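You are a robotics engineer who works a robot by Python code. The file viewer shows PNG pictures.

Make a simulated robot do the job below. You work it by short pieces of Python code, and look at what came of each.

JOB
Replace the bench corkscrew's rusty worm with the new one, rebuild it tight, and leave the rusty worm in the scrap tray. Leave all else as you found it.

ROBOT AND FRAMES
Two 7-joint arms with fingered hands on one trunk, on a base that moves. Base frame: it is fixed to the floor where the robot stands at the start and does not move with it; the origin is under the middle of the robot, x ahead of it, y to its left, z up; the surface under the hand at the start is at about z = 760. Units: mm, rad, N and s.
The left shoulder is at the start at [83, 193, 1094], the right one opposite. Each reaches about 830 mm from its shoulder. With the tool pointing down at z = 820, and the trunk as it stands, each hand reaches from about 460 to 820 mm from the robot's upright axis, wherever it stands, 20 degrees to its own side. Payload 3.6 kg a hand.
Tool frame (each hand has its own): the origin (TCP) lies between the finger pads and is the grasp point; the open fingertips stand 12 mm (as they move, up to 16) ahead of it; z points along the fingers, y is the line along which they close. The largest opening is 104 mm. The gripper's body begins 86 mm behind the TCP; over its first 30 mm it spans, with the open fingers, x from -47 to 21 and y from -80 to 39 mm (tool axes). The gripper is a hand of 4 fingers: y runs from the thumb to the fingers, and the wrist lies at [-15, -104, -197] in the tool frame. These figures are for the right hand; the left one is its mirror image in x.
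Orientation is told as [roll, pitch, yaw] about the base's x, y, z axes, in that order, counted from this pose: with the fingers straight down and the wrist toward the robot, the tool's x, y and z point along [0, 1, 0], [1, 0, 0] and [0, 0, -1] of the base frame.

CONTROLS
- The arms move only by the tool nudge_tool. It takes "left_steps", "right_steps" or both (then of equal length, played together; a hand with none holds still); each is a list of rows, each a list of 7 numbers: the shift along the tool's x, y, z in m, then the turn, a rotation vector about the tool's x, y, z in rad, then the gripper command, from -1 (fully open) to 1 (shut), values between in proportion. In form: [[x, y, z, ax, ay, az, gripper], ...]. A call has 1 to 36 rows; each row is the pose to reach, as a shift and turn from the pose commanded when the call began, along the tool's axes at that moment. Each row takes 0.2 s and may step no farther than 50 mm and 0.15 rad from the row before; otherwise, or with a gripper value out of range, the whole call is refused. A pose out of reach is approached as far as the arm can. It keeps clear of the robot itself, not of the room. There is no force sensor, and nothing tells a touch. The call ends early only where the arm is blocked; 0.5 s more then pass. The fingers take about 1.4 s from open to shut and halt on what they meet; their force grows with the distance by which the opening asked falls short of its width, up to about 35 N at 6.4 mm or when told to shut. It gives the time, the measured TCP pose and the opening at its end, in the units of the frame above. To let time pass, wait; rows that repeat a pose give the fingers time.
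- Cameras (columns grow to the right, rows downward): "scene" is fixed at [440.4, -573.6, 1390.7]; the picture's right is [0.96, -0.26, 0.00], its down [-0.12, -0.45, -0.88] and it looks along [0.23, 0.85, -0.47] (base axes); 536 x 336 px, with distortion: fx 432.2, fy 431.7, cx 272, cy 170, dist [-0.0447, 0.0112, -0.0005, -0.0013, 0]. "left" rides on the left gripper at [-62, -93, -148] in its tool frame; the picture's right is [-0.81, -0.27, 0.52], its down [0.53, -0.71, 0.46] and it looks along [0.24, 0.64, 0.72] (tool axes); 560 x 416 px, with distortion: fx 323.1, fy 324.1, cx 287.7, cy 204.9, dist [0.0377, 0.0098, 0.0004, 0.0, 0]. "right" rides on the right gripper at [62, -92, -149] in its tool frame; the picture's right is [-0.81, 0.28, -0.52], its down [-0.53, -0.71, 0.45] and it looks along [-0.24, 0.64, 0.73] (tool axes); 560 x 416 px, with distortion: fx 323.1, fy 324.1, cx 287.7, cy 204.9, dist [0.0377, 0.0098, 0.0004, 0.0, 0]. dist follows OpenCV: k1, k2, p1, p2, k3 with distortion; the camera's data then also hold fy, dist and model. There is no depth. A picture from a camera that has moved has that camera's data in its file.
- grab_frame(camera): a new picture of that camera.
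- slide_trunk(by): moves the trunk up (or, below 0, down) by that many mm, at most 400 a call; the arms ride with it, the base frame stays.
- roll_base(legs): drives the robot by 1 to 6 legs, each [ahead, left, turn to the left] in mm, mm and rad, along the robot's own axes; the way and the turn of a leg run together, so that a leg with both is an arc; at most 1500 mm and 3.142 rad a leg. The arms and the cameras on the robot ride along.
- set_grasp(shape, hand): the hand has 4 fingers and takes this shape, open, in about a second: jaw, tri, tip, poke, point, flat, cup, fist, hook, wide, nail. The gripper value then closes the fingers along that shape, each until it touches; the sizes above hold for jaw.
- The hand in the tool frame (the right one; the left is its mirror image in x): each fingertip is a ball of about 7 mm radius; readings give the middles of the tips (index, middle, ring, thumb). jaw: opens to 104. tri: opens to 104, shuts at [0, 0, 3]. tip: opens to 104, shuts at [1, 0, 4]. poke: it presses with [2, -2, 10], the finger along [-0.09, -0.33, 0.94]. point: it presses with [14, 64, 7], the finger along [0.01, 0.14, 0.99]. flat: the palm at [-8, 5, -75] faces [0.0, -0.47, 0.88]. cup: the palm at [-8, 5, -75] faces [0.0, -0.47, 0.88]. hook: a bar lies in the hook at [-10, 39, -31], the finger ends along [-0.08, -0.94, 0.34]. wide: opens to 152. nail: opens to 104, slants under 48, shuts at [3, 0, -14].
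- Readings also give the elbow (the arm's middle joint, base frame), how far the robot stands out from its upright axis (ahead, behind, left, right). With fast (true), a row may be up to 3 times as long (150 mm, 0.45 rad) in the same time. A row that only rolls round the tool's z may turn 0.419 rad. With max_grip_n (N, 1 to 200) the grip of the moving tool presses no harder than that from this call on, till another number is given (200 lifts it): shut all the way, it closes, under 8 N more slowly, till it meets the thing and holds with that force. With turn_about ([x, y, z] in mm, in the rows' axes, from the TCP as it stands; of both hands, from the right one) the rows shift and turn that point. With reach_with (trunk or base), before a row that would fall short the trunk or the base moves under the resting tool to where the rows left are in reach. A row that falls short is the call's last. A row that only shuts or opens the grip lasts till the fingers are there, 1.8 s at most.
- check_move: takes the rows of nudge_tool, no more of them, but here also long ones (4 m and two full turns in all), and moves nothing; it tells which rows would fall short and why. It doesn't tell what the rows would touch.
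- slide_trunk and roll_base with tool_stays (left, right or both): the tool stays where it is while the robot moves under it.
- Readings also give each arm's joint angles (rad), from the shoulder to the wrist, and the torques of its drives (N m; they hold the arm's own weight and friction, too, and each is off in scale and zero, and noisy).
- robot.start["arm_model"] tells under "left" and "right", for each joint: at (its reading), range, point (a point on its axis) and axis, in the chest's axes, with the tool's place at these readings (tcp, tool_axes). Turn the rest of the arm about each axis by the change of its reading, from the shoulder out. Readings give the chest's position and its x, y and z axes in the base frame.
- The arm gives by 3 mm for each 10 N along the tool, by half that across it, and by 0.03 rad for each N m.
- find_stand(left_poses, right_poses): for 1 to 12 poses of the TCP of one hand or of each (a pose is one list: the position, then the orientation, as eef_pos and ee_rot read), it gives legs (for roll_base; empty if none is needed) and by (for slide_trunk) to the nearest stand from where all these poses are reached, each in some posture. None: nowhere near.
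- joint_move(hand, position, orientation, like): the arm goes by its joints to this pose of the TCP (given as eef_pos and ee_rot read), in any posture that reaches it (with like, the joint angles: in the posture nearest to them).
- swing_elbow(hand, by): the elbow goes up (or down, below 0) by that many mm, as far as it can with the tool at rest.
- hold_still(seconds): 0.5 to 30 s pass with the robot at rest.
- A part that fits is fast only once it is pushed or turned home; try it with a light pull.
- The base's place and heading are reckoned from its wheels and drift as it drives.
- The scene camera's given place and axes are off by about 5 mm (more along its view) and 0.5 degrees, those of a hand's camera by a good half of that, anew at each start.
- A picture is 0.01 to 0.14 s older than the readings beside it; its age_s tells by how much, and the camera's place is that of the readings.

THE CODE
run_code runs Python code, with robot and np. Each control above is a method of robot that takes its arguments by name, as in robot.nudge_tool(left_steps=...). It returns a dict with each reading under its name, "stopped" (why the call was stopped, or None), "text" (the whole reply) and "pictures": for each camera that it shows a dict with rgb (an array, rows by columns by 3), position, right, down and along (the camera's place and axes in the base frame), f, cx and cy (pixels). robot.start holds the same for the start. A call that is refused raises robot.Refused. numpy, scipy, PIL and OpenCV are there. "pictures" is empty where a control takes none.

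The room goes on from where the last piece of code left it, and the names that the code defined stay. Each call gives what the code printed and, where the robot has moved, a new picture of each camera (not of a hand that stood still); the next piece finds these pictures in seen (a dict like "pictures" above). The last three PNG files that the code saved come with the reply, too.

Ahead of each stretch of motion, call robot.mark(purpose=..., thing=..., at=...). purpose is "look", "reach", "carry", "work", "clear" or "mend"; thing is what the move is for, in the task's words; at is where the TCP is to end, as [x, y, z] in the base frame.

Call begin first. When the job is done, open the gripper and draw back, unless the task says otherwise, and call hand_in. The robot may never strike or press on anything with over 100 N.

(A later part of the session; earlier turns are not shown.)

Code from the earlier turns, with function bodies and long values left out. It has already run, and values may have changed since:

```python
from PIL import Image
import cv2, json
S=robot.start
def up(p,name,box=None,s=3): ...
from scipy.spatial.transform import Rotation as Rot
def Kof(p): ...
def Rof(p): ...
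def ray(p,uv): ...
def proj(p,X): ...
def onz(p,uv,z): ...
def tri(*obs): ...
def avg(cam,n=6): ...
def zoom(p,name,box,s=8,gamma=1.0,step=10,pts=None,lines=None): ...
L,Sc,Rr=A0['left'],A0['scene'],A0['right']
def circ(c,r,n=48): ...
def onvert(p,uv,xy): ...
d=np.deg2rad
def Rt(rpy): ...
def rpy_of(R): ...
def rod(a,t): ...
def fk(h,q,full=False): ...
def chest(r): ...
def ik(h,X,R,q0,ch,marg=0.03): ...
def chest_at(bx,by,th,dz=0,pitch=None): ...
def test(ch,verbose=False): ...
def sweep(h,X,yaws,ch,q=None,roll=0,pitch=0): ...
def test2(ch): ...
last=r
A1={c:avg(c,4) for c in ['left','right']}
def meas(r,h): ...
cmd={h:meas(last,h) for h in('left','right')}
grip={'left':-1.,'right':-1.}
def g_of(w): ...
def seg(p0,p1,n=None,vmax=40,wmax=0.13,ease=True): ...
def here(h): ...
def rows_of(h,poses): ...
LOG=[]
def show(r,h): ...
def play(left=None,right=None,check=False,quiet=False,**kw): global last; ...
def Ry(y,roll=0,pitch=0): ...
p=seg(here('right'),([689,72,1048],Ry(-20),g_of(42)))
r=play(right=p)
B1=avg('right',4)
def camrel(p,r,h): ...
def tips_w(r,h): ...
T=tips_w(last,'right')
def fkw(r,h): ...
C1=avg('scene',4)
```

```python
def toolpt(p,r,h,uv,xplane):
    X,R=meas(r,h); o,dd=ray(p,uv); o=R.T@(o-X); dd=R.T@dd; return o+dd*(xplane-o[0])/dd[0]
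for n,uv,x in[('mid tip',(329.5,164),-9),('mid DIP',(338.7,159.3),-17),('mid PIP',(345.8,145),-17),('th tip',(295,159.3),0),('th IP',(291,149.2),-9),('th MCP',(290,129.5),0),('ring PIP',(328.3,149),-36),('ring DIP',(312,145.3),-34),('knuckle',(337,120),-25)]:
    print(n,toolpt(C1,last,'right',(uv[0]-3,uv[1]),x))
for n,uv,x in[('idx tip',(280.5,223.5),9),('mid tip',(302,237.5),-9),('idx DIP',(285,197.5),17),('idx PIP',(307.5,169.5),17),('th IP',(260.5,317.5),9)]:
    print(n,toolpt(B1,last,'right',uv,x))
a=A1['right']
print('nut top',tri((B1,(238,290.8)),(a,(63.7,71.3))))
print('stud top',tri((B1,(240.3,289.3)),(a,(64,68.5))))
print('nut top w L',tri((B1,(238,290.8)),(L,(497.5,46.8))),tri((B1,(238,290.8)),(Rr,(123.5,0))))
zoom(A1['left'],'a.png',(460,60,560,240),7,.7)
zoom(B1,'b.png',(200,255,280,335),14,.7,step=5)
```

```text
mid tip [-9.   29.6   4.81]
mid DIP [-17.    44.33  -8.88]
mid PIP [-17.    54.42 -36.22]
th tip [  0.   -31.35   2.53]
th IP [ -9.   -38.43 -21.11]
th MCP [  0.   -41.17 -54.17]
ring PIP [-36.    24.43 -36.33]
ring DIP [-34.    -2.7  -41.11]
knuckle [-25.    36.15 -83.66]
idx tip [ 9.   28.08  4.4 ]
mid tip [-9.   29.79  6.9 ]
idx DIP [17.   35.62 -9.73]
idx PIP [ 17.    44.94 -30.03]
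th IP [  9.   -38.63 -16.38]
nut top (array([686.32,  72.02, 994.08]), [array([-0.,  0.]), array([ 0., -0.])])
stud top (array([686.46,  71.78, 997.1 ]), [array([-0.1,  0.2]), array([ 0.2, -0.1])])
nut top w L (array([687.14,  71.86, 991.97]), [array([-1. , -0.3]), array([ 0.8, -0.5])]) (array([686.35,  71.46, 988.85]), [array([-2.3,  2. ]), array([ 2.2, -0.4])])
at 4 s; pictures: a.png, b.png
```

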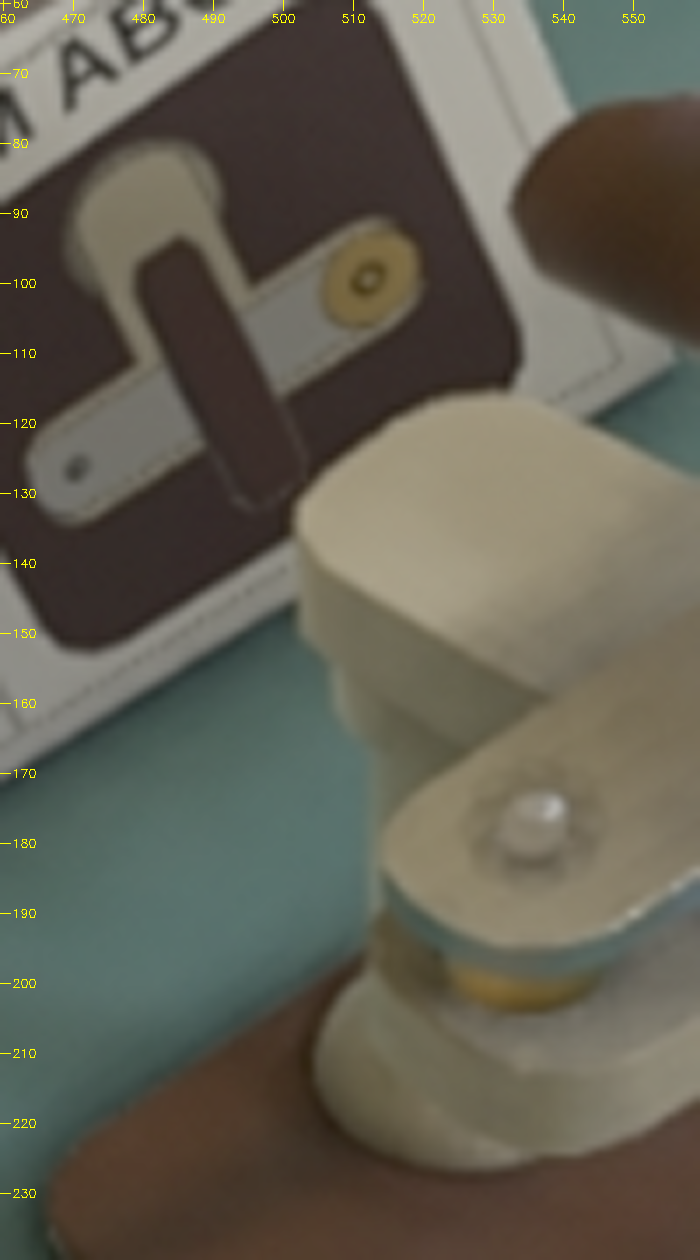

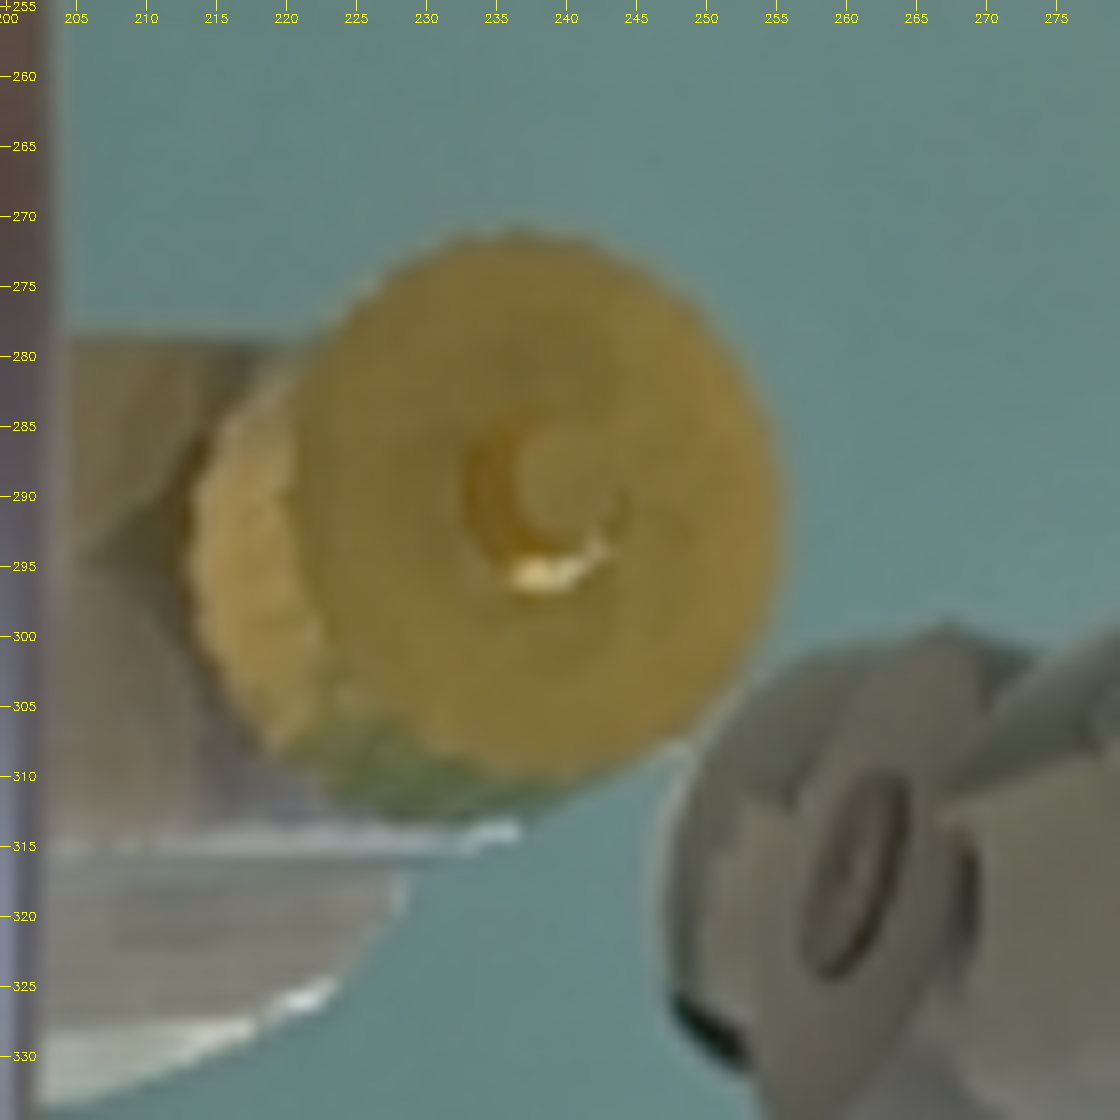

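```python
cmd['right']=(meas(last,'right')[0],cmd['right'][1])
p=seg(here('right'),([686.8,72,990.5],Ry(-28),g_of(35)),n=5)
r=play(right=p)
print(fkw(r,'right'))
B2=avg('right',4); T=tips_w(r,'right'); print(T)
zoom(B2,'a.png',(190,190,360,350),7,.7,pts=proj(B2,T),lines=[proj(B2,circ([686.5,72,992],13))])
C2=avg('scene',4); zoom(C2,'b.png',(265,130,365,230),10,.7)
```

```text
right t 5.9 pos [691.3  74.8 990.6] rpy deg [ -0.11   0.   -28.13] w 34.9 | err [4.5 2.8 0.1] [-0.1   0.05 -0.13]
   q [2.414, 0.099, -1.609, 1.48, -1.93, 1.759, -1.34] tq [17.53, 0.89, 6.94, -3.71, -0.6, 0.15, 0.01] tips [[8.4, 24.3, 4.2], [-8.6, 23.3, 4.2], [-25.7, -7.1, -54.8], [0.3, -26.4, 3.9]] elbow [509.3, -166.0, 1176.9]
(array([690.71,  74.76, 990.83]), array([ -0.05,   0.  , -28.12]))
[[ 716.69   70.74  986.38]
 [ 707.79   56.22  986.42]
 [ 672.97   55.58 1045.45]
 [ 668.16   87.51  986.7 ]]
at 6 s; pictures: scene, right, a.png, b.png
```

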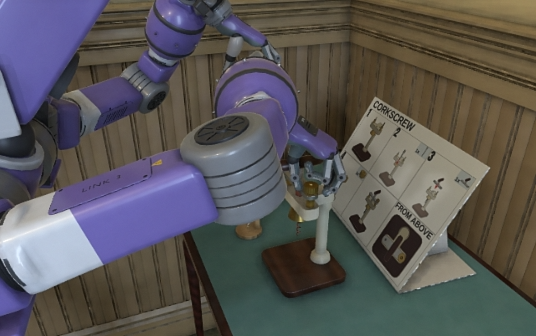

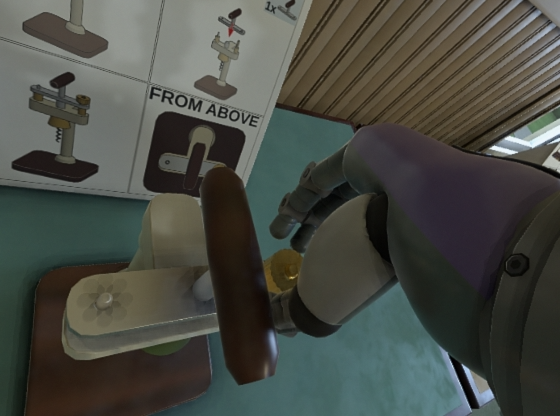

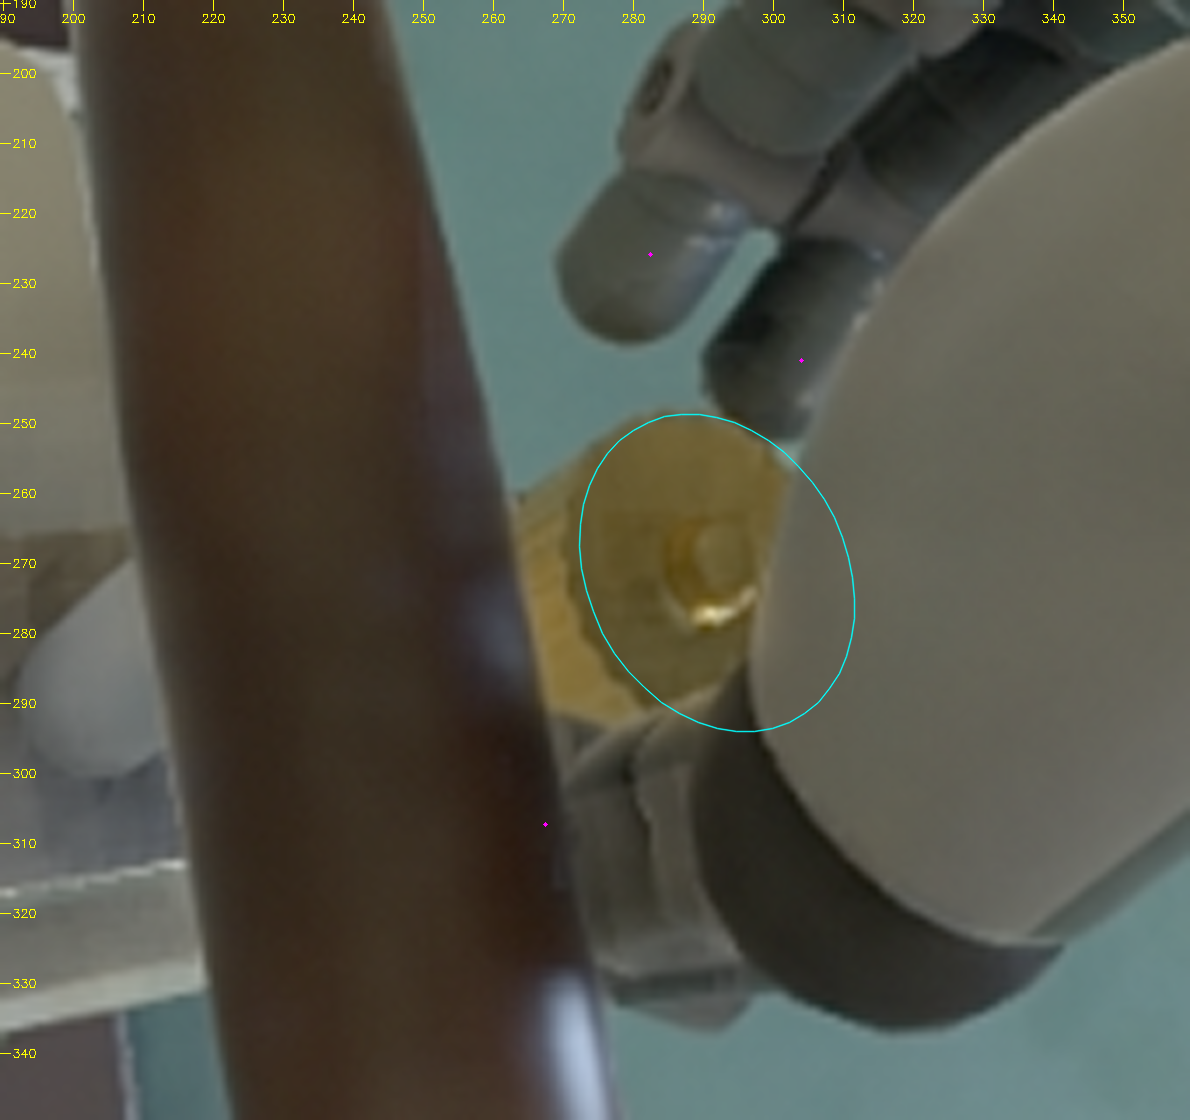

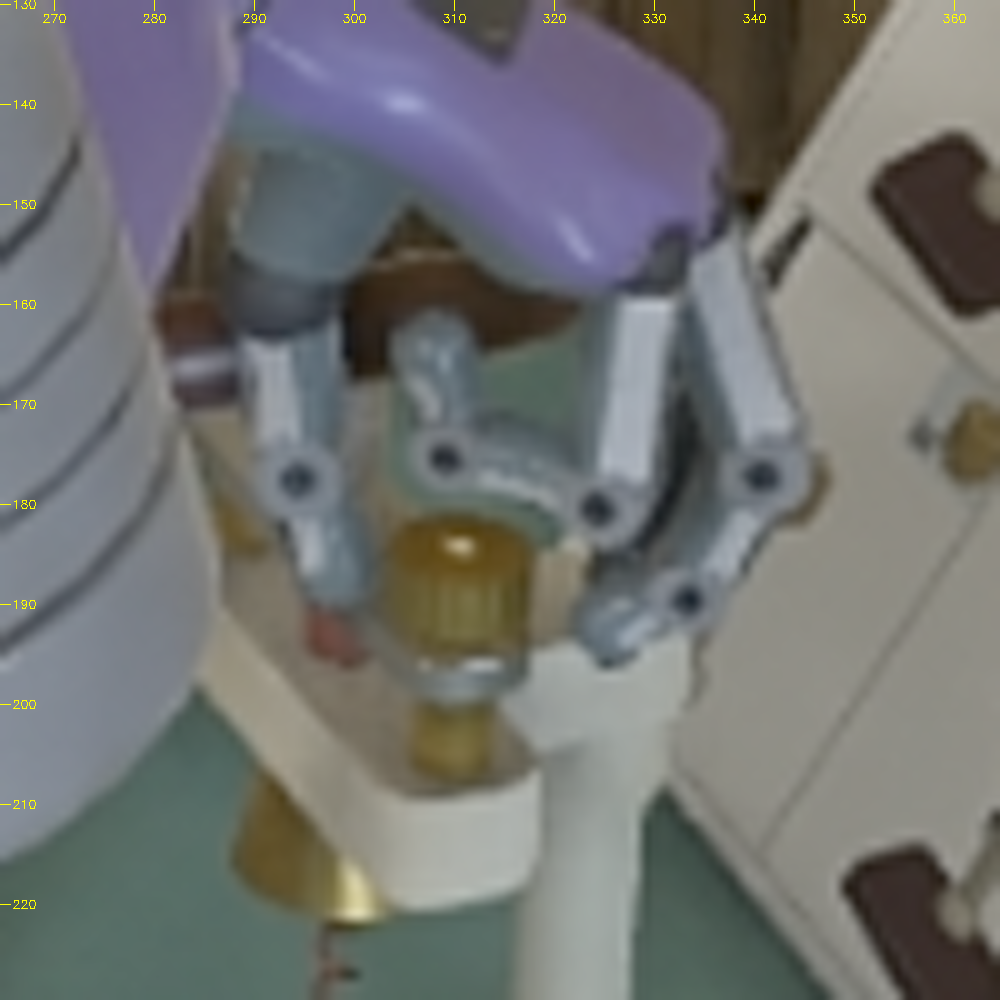

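```python
cmd['right']=(np.array([690.8,74.7,990.6]),cmd['right'][1])
p=seg(here('right'),([686.6,72.0,990.0],Ry(-28),g_of(35)),n=2)
r=play(right=p)
print(fkw(r,'right'))
B3=avg('right',4); T=tips_w(r,'right'); print(T, B3['position']-B2['position'])
zoom(B3,'a.png',(190,190,360,350),7,.7,pts=proj(B3,T),lines=[proj(B3,circ([686.5,72,992],13))])
C3=avg('scene',4); zoom(C3,'b.png',(265,130,365,230),10,.7)
```

```text
right t 6.6 pos [685.7  70.6 989.9] rpy deg [ -0.11  -0.11 -28.07] w 35.6 | err [-0.9 -1.4 -0.1] [-0.16 -0.05 -0.08]
   q [2.414, 0.115, -1.609, 1.513, -1.929, 1.765, -1.325] tq [16.63, 1.18, 6.94, -3.73, -0.56, 0.22, 0.05] tips [[8.4, 24.3, 4.2], [-9.1, 25.0, 4.2], [-25.7, -7.1, -54.8], [0.2, -25.3, 3.6]] elbow [509.1, -175.0, 1177.2]
(array([686.17,  71.03, 989.8 ]), array([ -0.07,  -0.09, -28.07]))
[[ 711.1    66.56  985.73]
 [ 703.48   50.79  985.77]
 [ 667.3    51.41 1044.74]
 [ 663.47   82.67  986.25]] [-4.8 -4.1 -1. ]
at 7 s; pictures: scene, right, a.png, b.png
```

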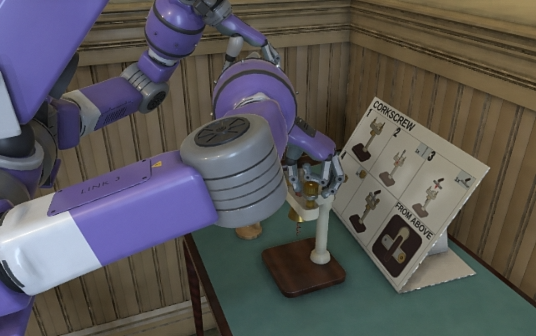

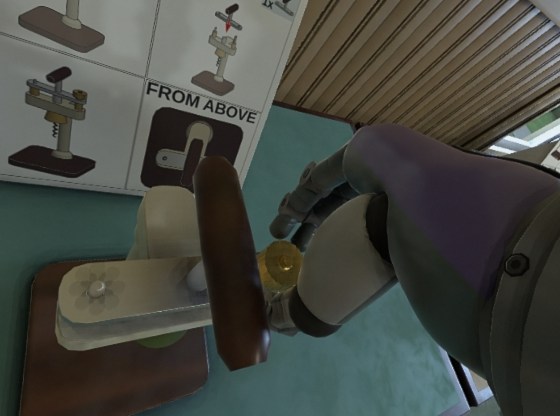

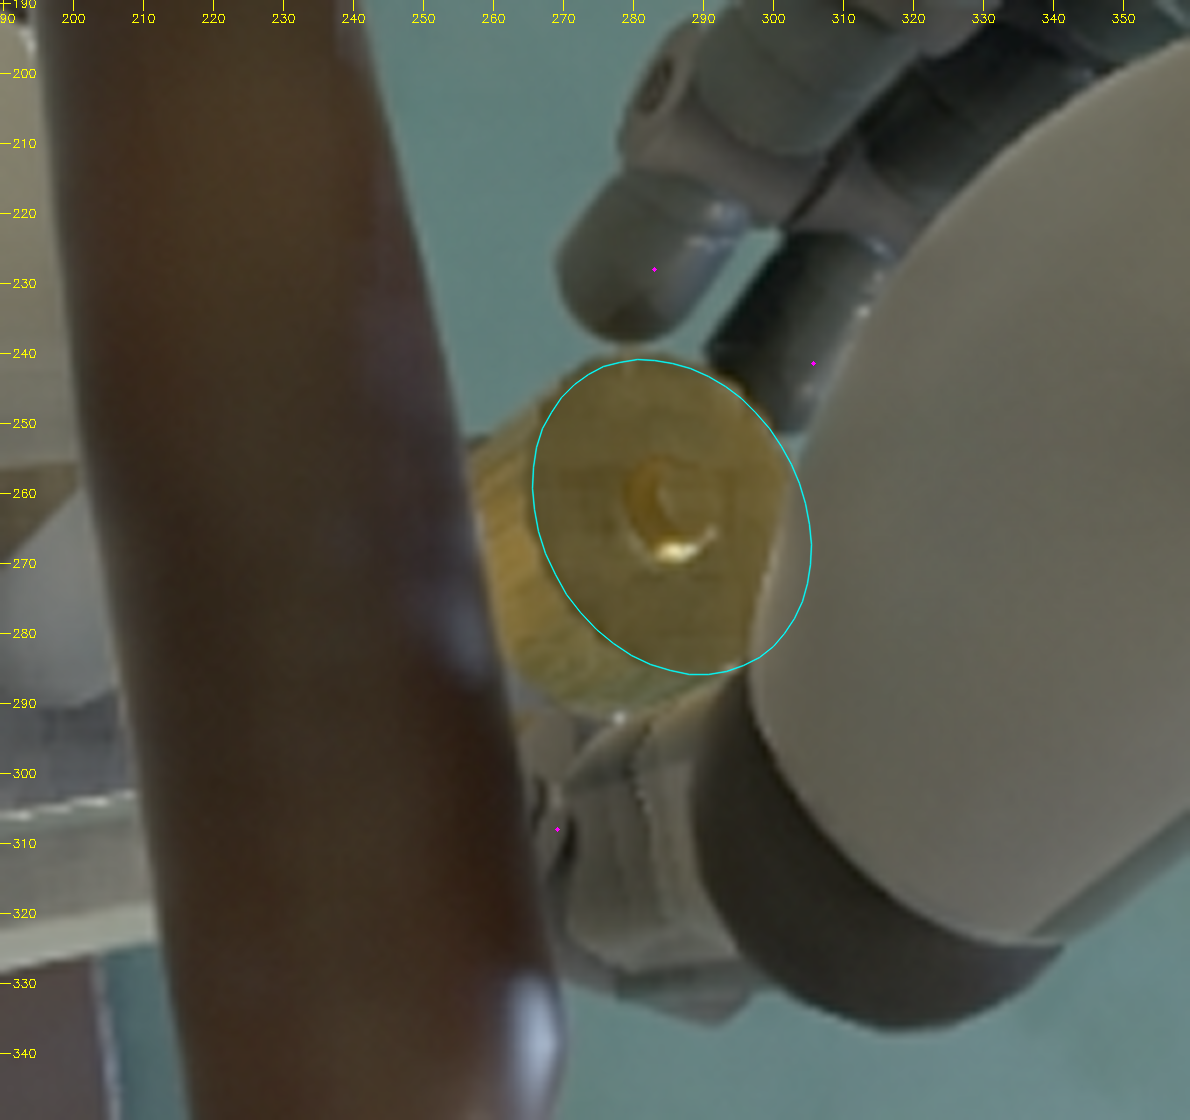

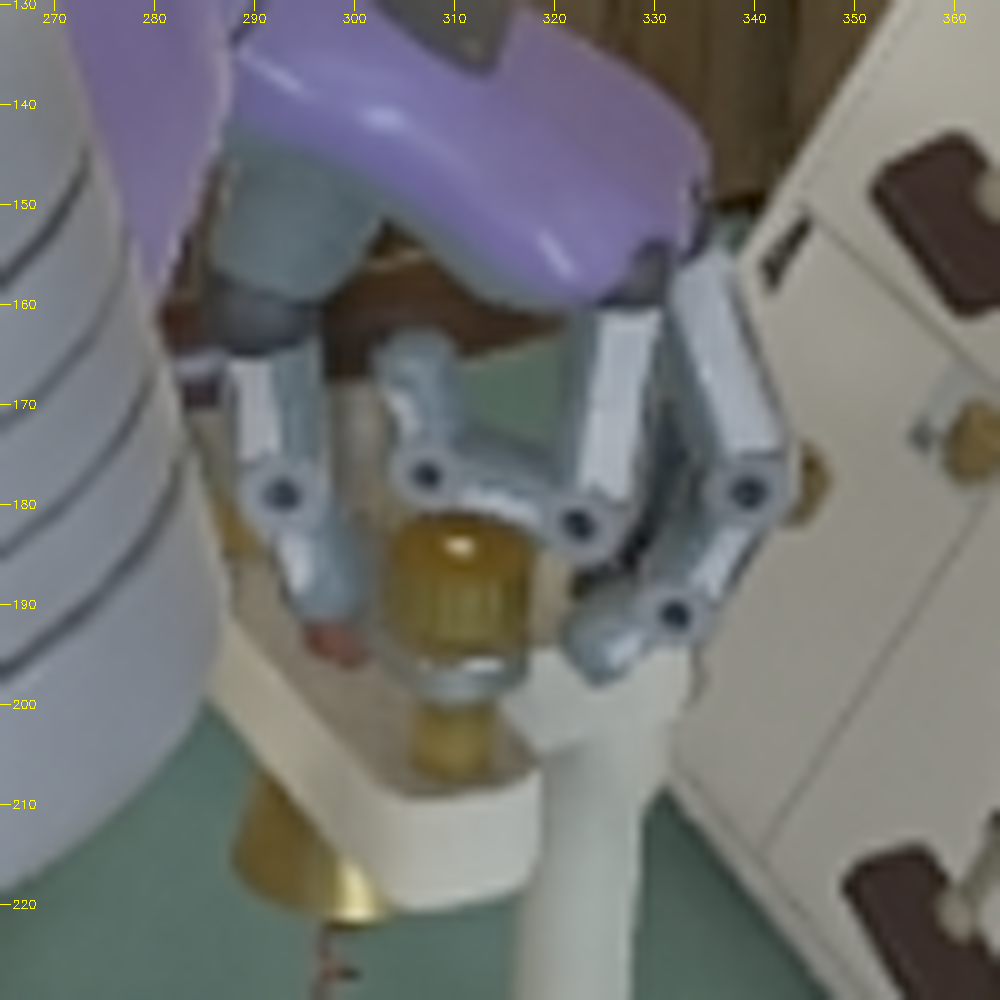

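```python
N=np.array([686.8,72.5,992.0])
robot.mark(purpose='work',thing="unscrew the corkscrew's nut",at=N.tolist())
p=[(N,Ry(-30),g_of(33)),(N,Ry(-30),1.)]+seg((N,Ry(-30),1.),(N+[0,0,.2],Ry(-10),1.),n=3)
r=play(right=p)
print(fkw(r,'right'))
B4=avg('right',4); T=tips_w(r,'right'); print(T)
zoom(B4,'a.png',(190,190,360,350),7,.7,pts=proj(B4,T),lines=[proj(B4,circ([686.5,72,992],13))])
C4=avg('scene',4); zoom(C4,'b.png',(250,130,365,300),7,.7)
Image.fromarray(cv2.resize(np.clip(128+3*(C4['rgb'].astype(int)-C3['rgb'])[130:300,250:365],0,255).astype(np.uint8),None,fx=6,fy=6)).save('c.png')
```

```text
right t 9.1 pos [684.9  67.6 988.9] rpy deg [ -0.23  -0.29 -10.26] w 12.7 | err [-1.9 -4.9 -3.3] [-0.28 -0.24 -0.26]
   q [2.407, 0.225, -1.593, 1.641, -1.965, 1.602, -1.571] tq [16.64, -2.59, 8.26, -3.13, -0.22, -1.78, 0.28] tips [[15.8, 12.9, 1.9], [-6.7, 11.4, 2.4], [-24.9, -4.6, -66.1], [-4.0, -16.1, 0.1]] elbow [507.6, -205.6, 1172.8]
(array([685.3 ,  68.79, 990.11]), array([ -0.32,  -0.27, -10.06]))
[[ 700.42   80.84  987.  ]
 [ 694.93   58.97  986.58]
 [ 675.66   44.24 1055.08]
 [ 668.35   66.53  988.74]]
at 9 s; pictures: scene, right, a.png, b.png, c.png
```

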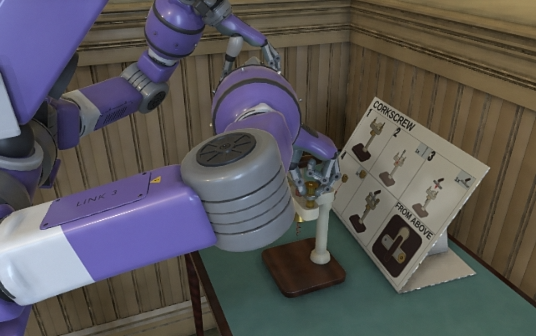

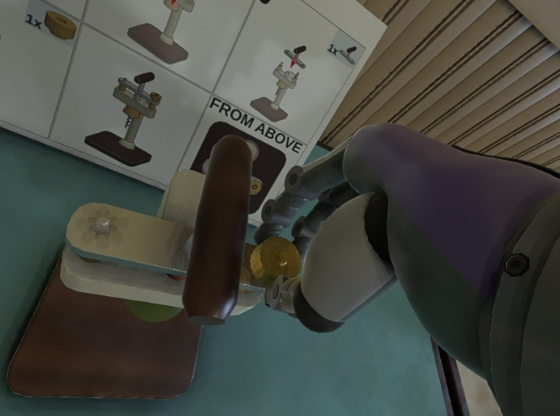

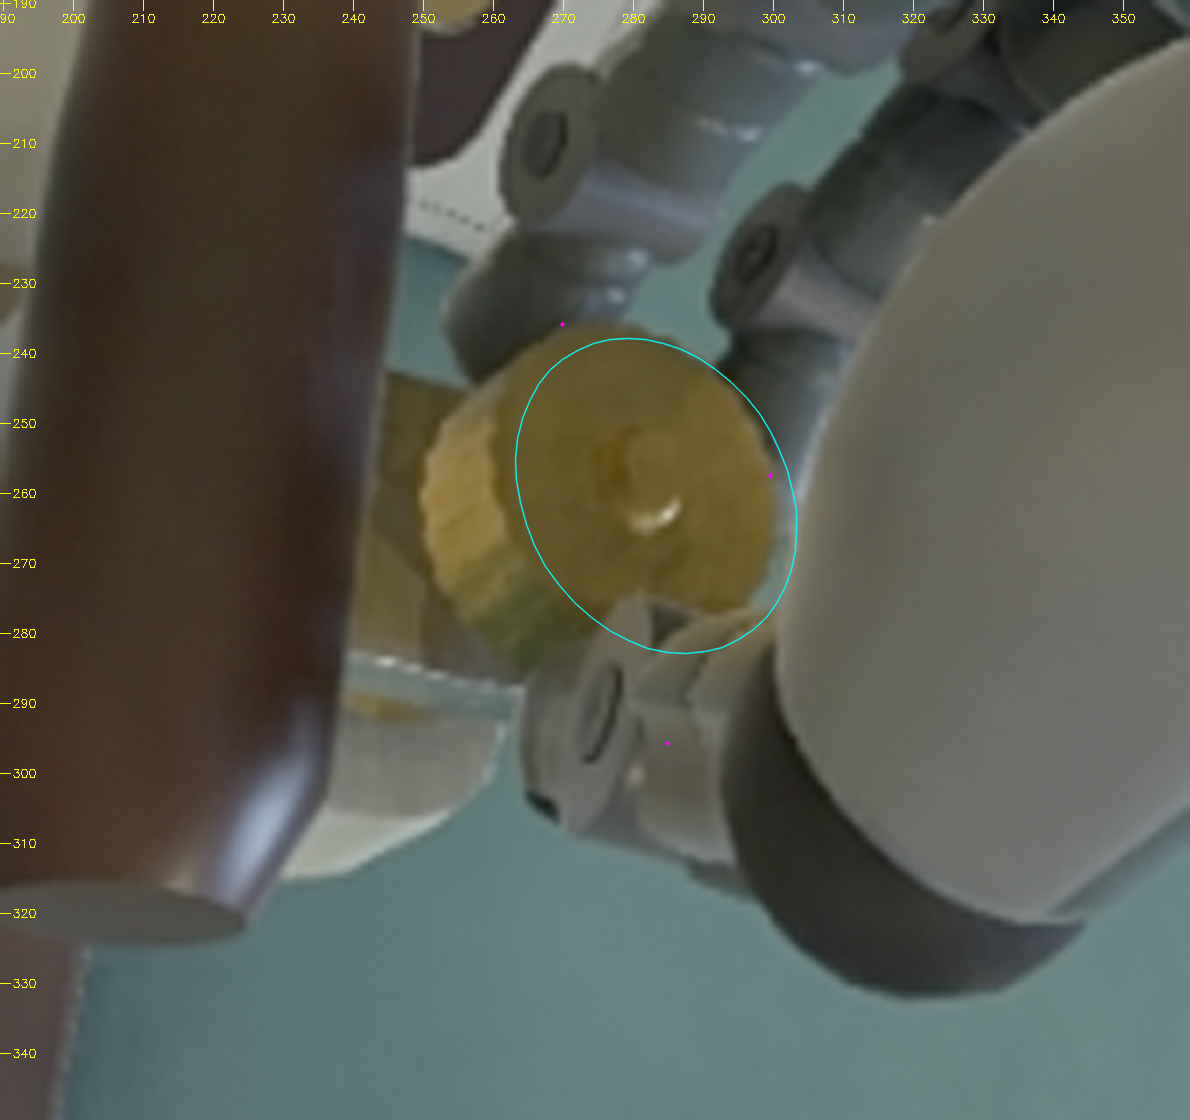

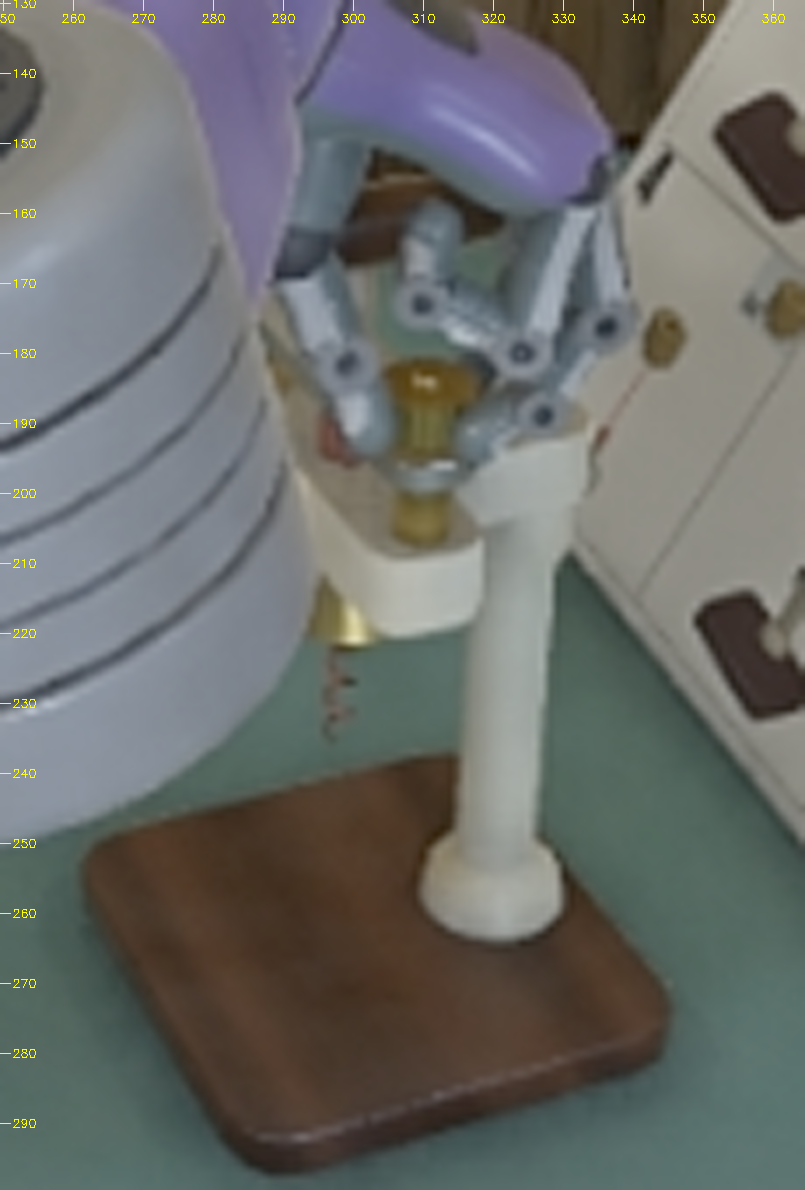

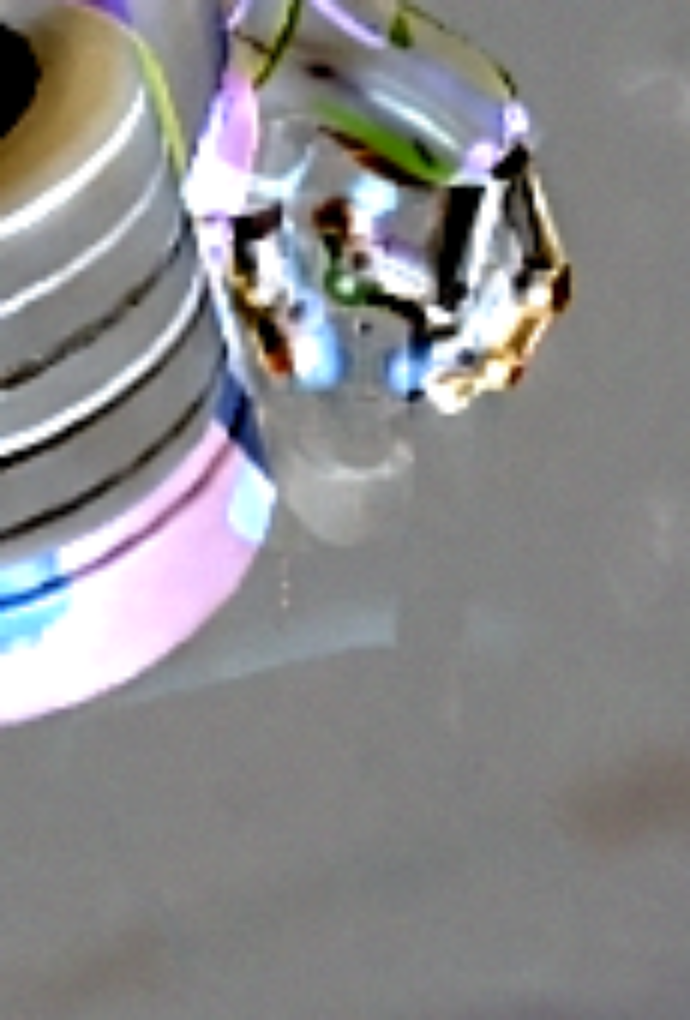

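```python
p=seg(here('right'),(N+[0,0,.3],Ry(18),1.),n=3,ease=False)
p=[(N+[0,0,.3],Ry(y),1.) for y in(-3,4,11,18)]
r=play(right=p,max_grip_n=14)
print(fkw(r,'right'))
B5=avg('right',4); T=tips_w(r,'right'); print(T)
zoom(B5,'a.png',(190,160,360,330),7,.7,pts=proj(B5,T),lines=[proj(B5,circ([686.5,72,992],13))])
```

```text
right t 10.4 pos [687.3  68.4 990.3] rpy deg [-0.23 -0.34 17.76] w 17.1 | err [ 0.5 -4.1 -2. ] [-0.11 -0.4  -0.24]
   q [2.36, 0.37, -1.541, 1.71, -1.932, 1.326, -2.053] tq [15.92, -4.46, 9.42, -0.68, 0.65, -2.06, 0.39] tips [[8.0, 15.9, 3.6], [-8.8, 10.5, 1.2], [-25.0, -4.8, -66.0], [-0.4, -18.3, 1.9]] elbow [499.2, -250.1, 1161.0]
(array([687.68,  69.21, 990.55]), array([-0.22, -0.5 , 17.75]))
[[ 700.03   80.86  986.76]
 [ 699.99   63.22  989.2 ]
 [ 689.9    43.26 1056.37]
 [ 670.01   62.43  988.29]]
at 10 s; pictures: scene, right, a.png
```

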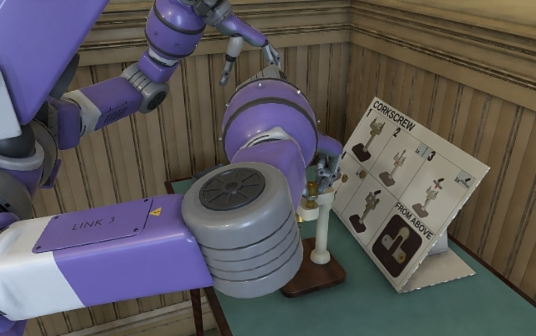

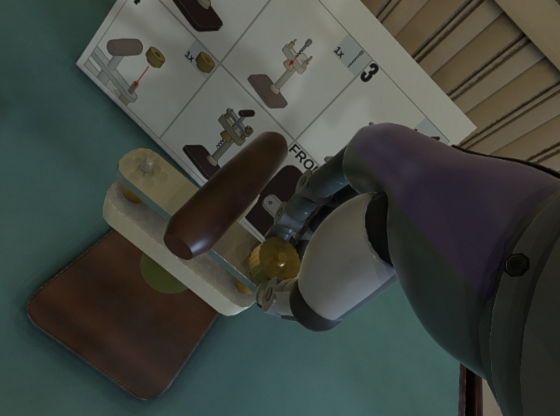

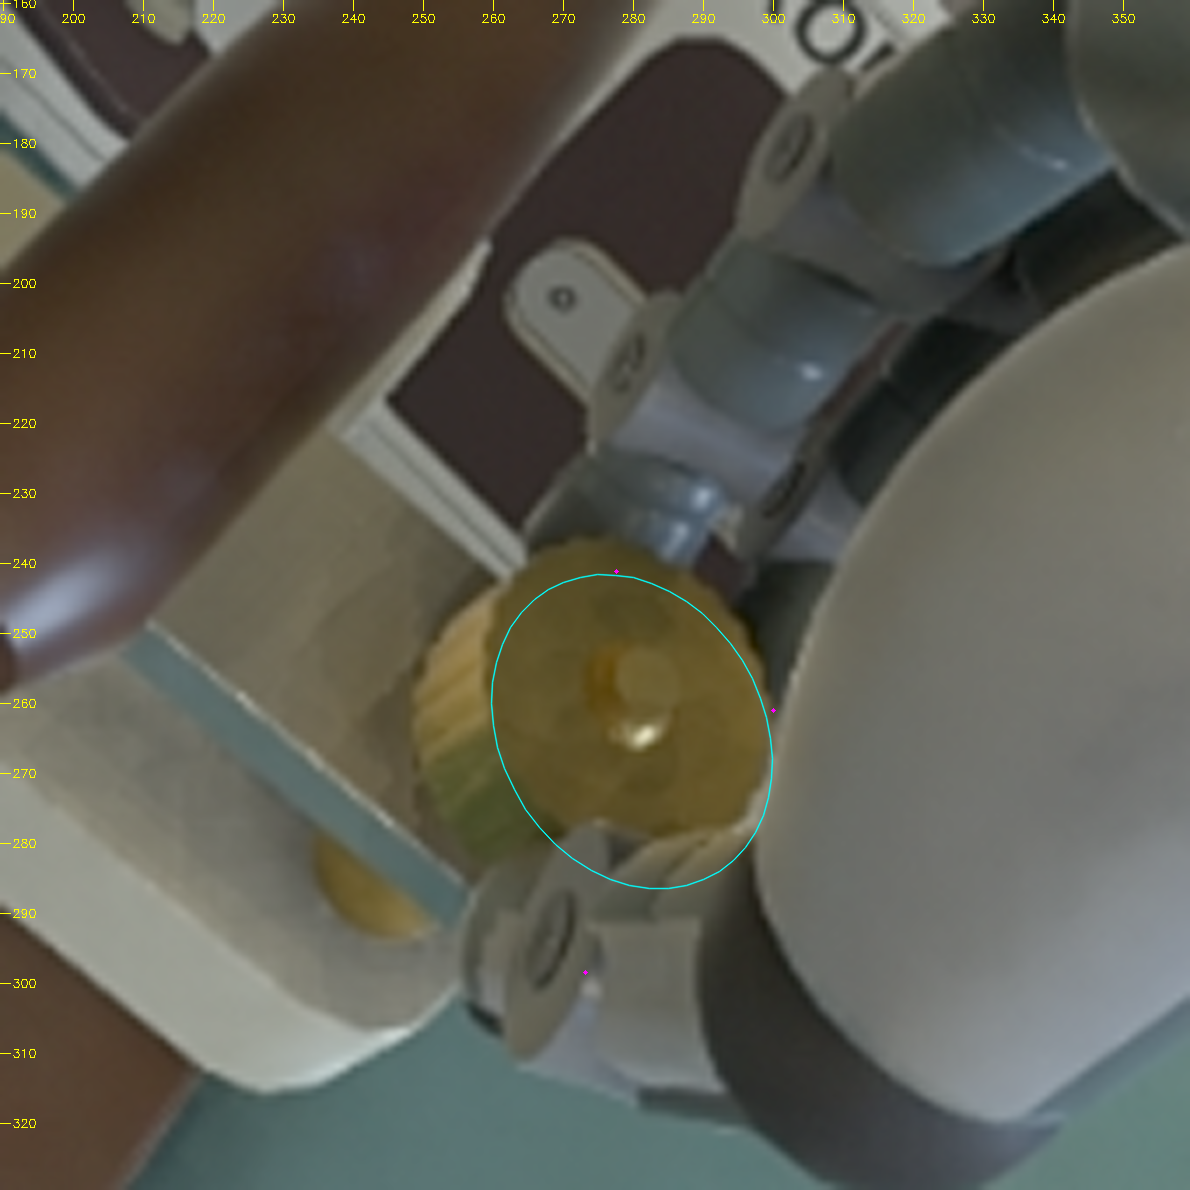

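```python
N=np.array([685.7,72.6,992.5])
GO=g_of(33)
def stroke(N,y0,y1,dz=0.3,ret_from=None,n=4,nret=3):
    p=[]
    X,R,g=here('right') if ret_from is None else ret_from
    ycur=np.rad2deg(rpy_of(R)[2])
    p.append((X,R,GO))
    for i in range(1,nret+1): p.append((N,Ry(ycur+(y0-ycur)*i/nret),GO))
    p.append((N,Ry(y0),1.))
    for i in range(1,n+1): p.append((N+[0,0,dz*i/n],Ry(y0+(y1-y0)*i/n),1.))
    return p
p=stroke(N,-33,22,dz=0); p+=stroke(N,-33,22,dz=0,ret_from=p[-1])
try:
    # first row carries the small re-centring so that the rolls are pure
    p[0]=(N,p[0][1],GO)
    r=play(right=p,max_grip_n=8)
    print(fkw(r,'right'))
    B6=avg('right',4); T=tips_w(r,'right'); print(T)
    zoom(B6,'a.png',(190,160,360,330),7,.7,pts=proj(B6,T),lines=[proj(B6,circ([686.5,72,992],13))])
except robot.Refused as e: print(e)
```

```text
right t 17.7 pos [684.6  72.  992.6] rpy deg [-0.23 -0.11 22.  ] w 22.0 | err [-1.1 -0.6  0.1] [-0.17 -0.19  0.  ]
   q [2.386, 0.379, -1.566, 1.71, -1.883, 1.269, -2.121] tq [16.83, -0.78, 9.21, -3.07, -0.12, -1.02, 0.13] tips [[8.7, 17.8, 4.2], [-9.6, 18.0, 3.4], [-25.3, -4.8, -64.7], [-0.6, -18.2, 3.3]] elbow [498.0, -252.7, 1163.8]
(array([685.47,  71.19, 990.91]), array([-0.25, -0.14, 21.97]))
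[[ 697.86   86.72  988.4 ]
 [ 704.9    69.83  989.27]
 [ 689.41   46.94 1057.39]
 [ 667.96   64.62  989.27]]
at 18 s; pictures: scene, right, a.png
```

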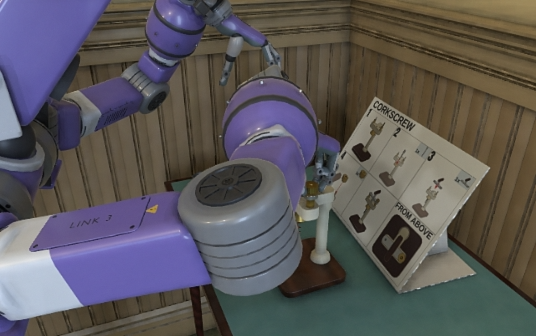

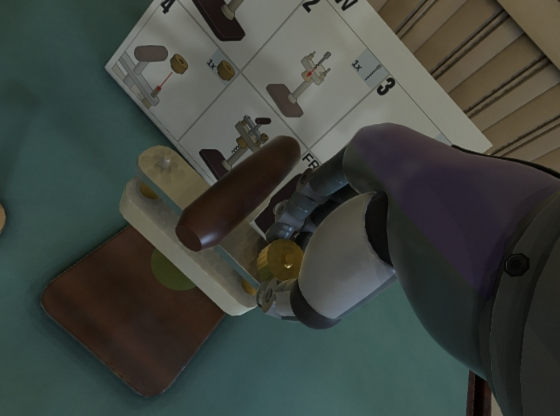

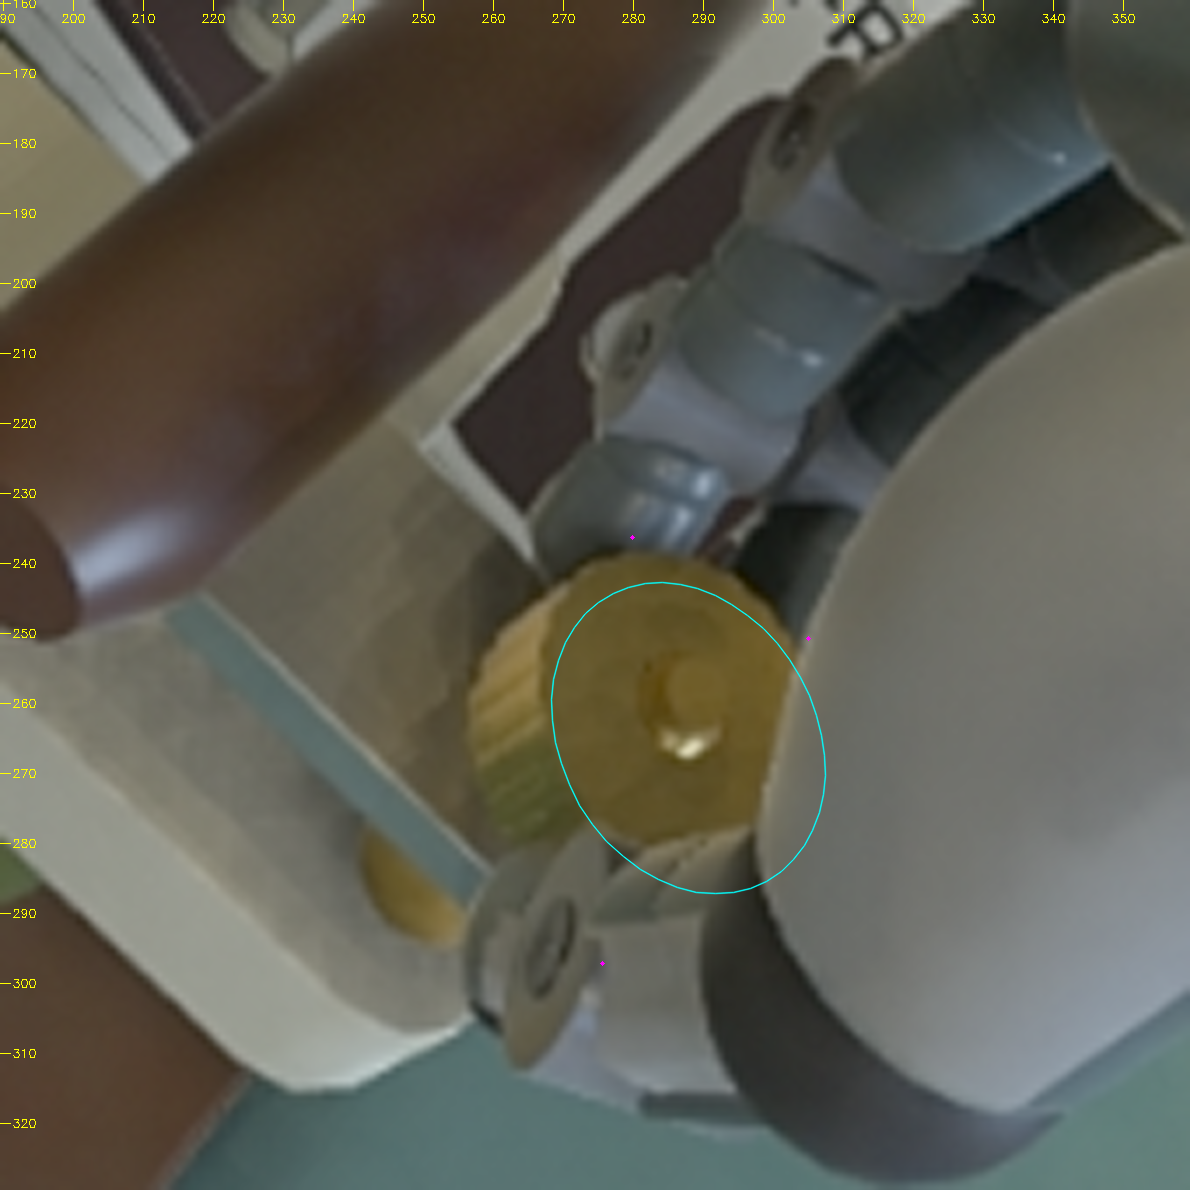

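```python
def crop(p,c,hw=30,s=12,lo=None,hi=None):
    im=p['rgb'].astype(np.float32)
    M=np.array([[1/s,0,c[0]-hw],[0,1/s,c[1]-hw]],np.float32)
    o=cv2.warpAffine(im,M,(2*hw*s,2*hw*s),flags=cv2.INTER_CUBIC|cv2.WARP_INVERSE_MAP)
    lo=np.percentile(o,2) if lo is None else lo; hi=np.percentile(o,98) if hi is None else hi
    return (np.clip((o-lo)/(hi-lo),0,1)*255).astype(np.uint8)
Image.fromarray(np.hstack([crop(B3,(285,262),25,10,20,140),crop(B5,(280,259),25,10,20,140),crop(B6,(287,260),25,10,20,140)])).save('a.png')
C6=avg('scene',6)
Image.fromarray(np.hstack([crop(c,(311,191),16,15,20,200) for c in (C3,C4,C6)])).save('b.png')
```

```text
at 18 s; pictures: a.png, b.png
```

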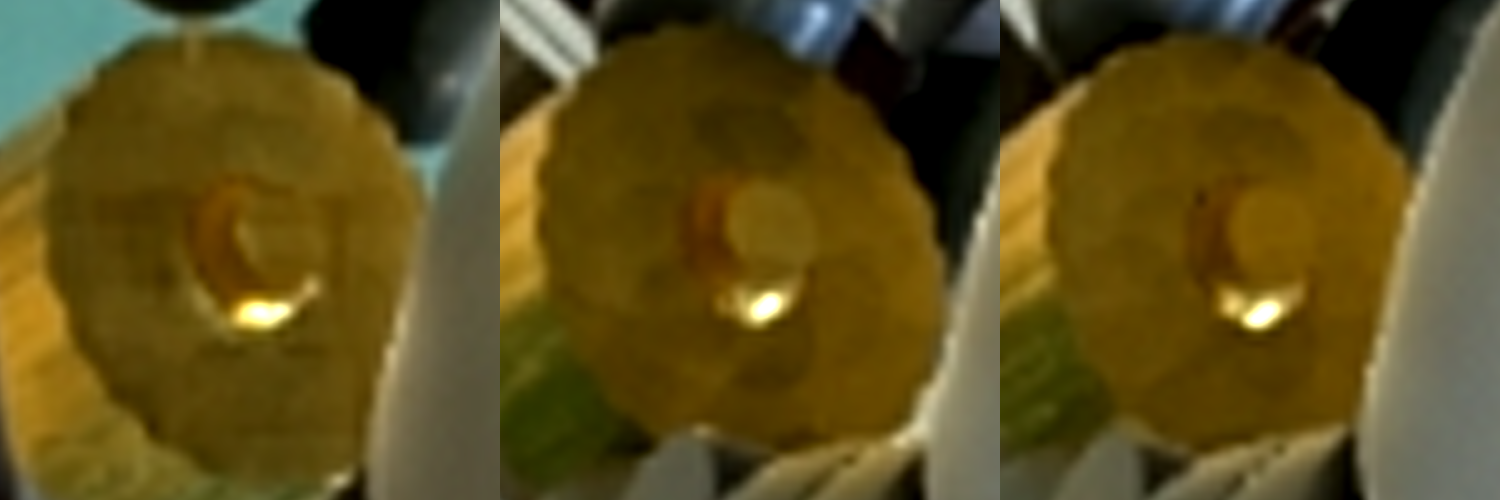

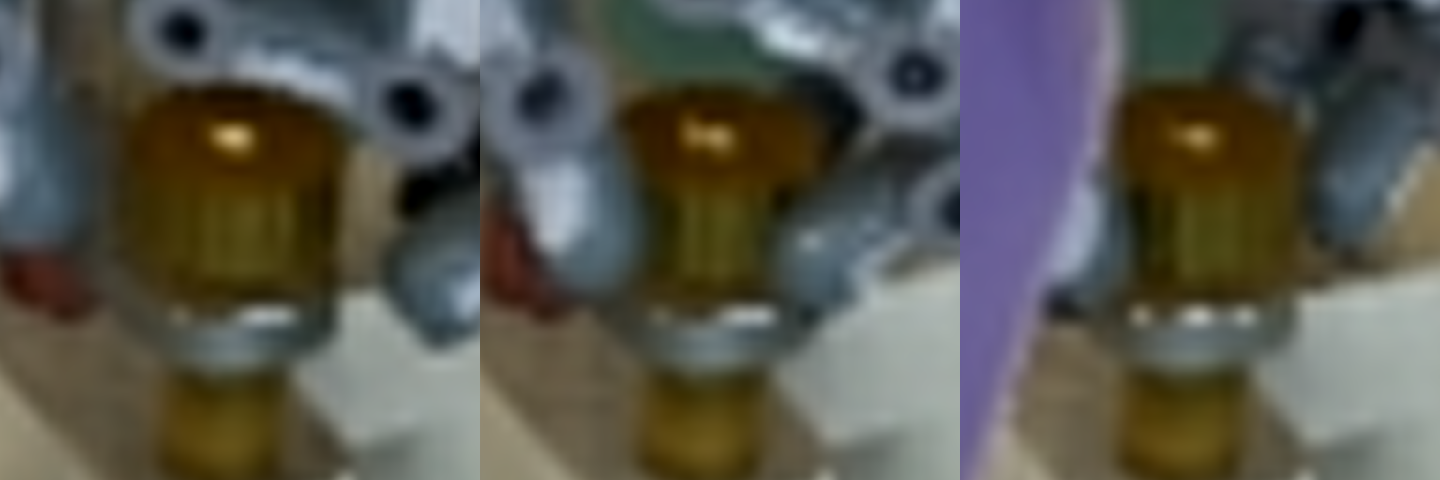

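```python
p=stroke(N,-33,22,dz=0)
r=play(right=p[:5],max_grip_n=8); Ba=avg('right',6)
r=play(right=p[5:7],max_grip_n=8); Bb=avg('right',6)
r=play(right=p[7:],max_grip_n=8); B7=avg('right',6)
Image.fromarray(np.vstack([np.hstack([crop(b,(281,262),32,11,20,140) for b in (B6,Ba)]),np.hstack([crop(b,(281,262),32,11,20,140) for b in (Bb,B7)])])).save('a.png')
```

```text
right t 21.2 pos [684.3  72.8 991.7] rpy deg [ -0.06  -0.11 -32.89] w 20.8 | err [-1.4  0.2 -0.8] [-0.11 -0.07  0.11]
   q [2.447, 0.084, -1.635, 1.478, -1.88, 1.791, -1.251] tq [17.01, 0.41, 6.88, -3.66, -0.37, 0.2, 0.03] tips [[8.8, 18.0, 3.9], [-9.2, 16.9, 3.7], [-25.7, -6.9, -61.1], [-0.6, -18.2, 3.3]] elbow [504.5, -161.2, 1186.0]
right t 22.1 pos [685.2  71.9 991.7] rpy deg [-0.06 -0.46 -4.98] w 21.6 | err [-0.5 -0.7 -0.8] [-0.1  -0.45  0.52]
   q [2.431, 0.248, -1.609, 1.66, -1.944, 1.531, -1.637] tq [16.51, -0.47, 8.38, -3.4, -0.62, -0.96, 0.13] tips [[8.6, 16.9, 3.7], [-9.2, 16.9, 3.7], [-24.8, -5.7, -65.2], [-0.6, -18.2, 3.3]] elbow [504.0, -213.5, 1177.5]
right t 23.0 pos [685.4  71.9 991.6] rpy deg [-0.11 -0.06 22.06] w 21.6 | err [-0.3 -0.7 -0.9] [-0.08 -0.1   0.06]
   q [2.377, 0.379, -1.553, 1.705, -1.885, 1.278, -2.128] tq [16.03, -1.65, 8.7, -2.38, 0.09, -1.22, 0.17] tips [[8.6, 16.9, 3.7], [-9.4, 16.8, 3.2], [-25.0, -3.5, -65.0], [0.8, -18.3, 1.8]] elbow [497.1, -251.0, 1161.8]
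at 23 s; pictures: scene, a.png
```

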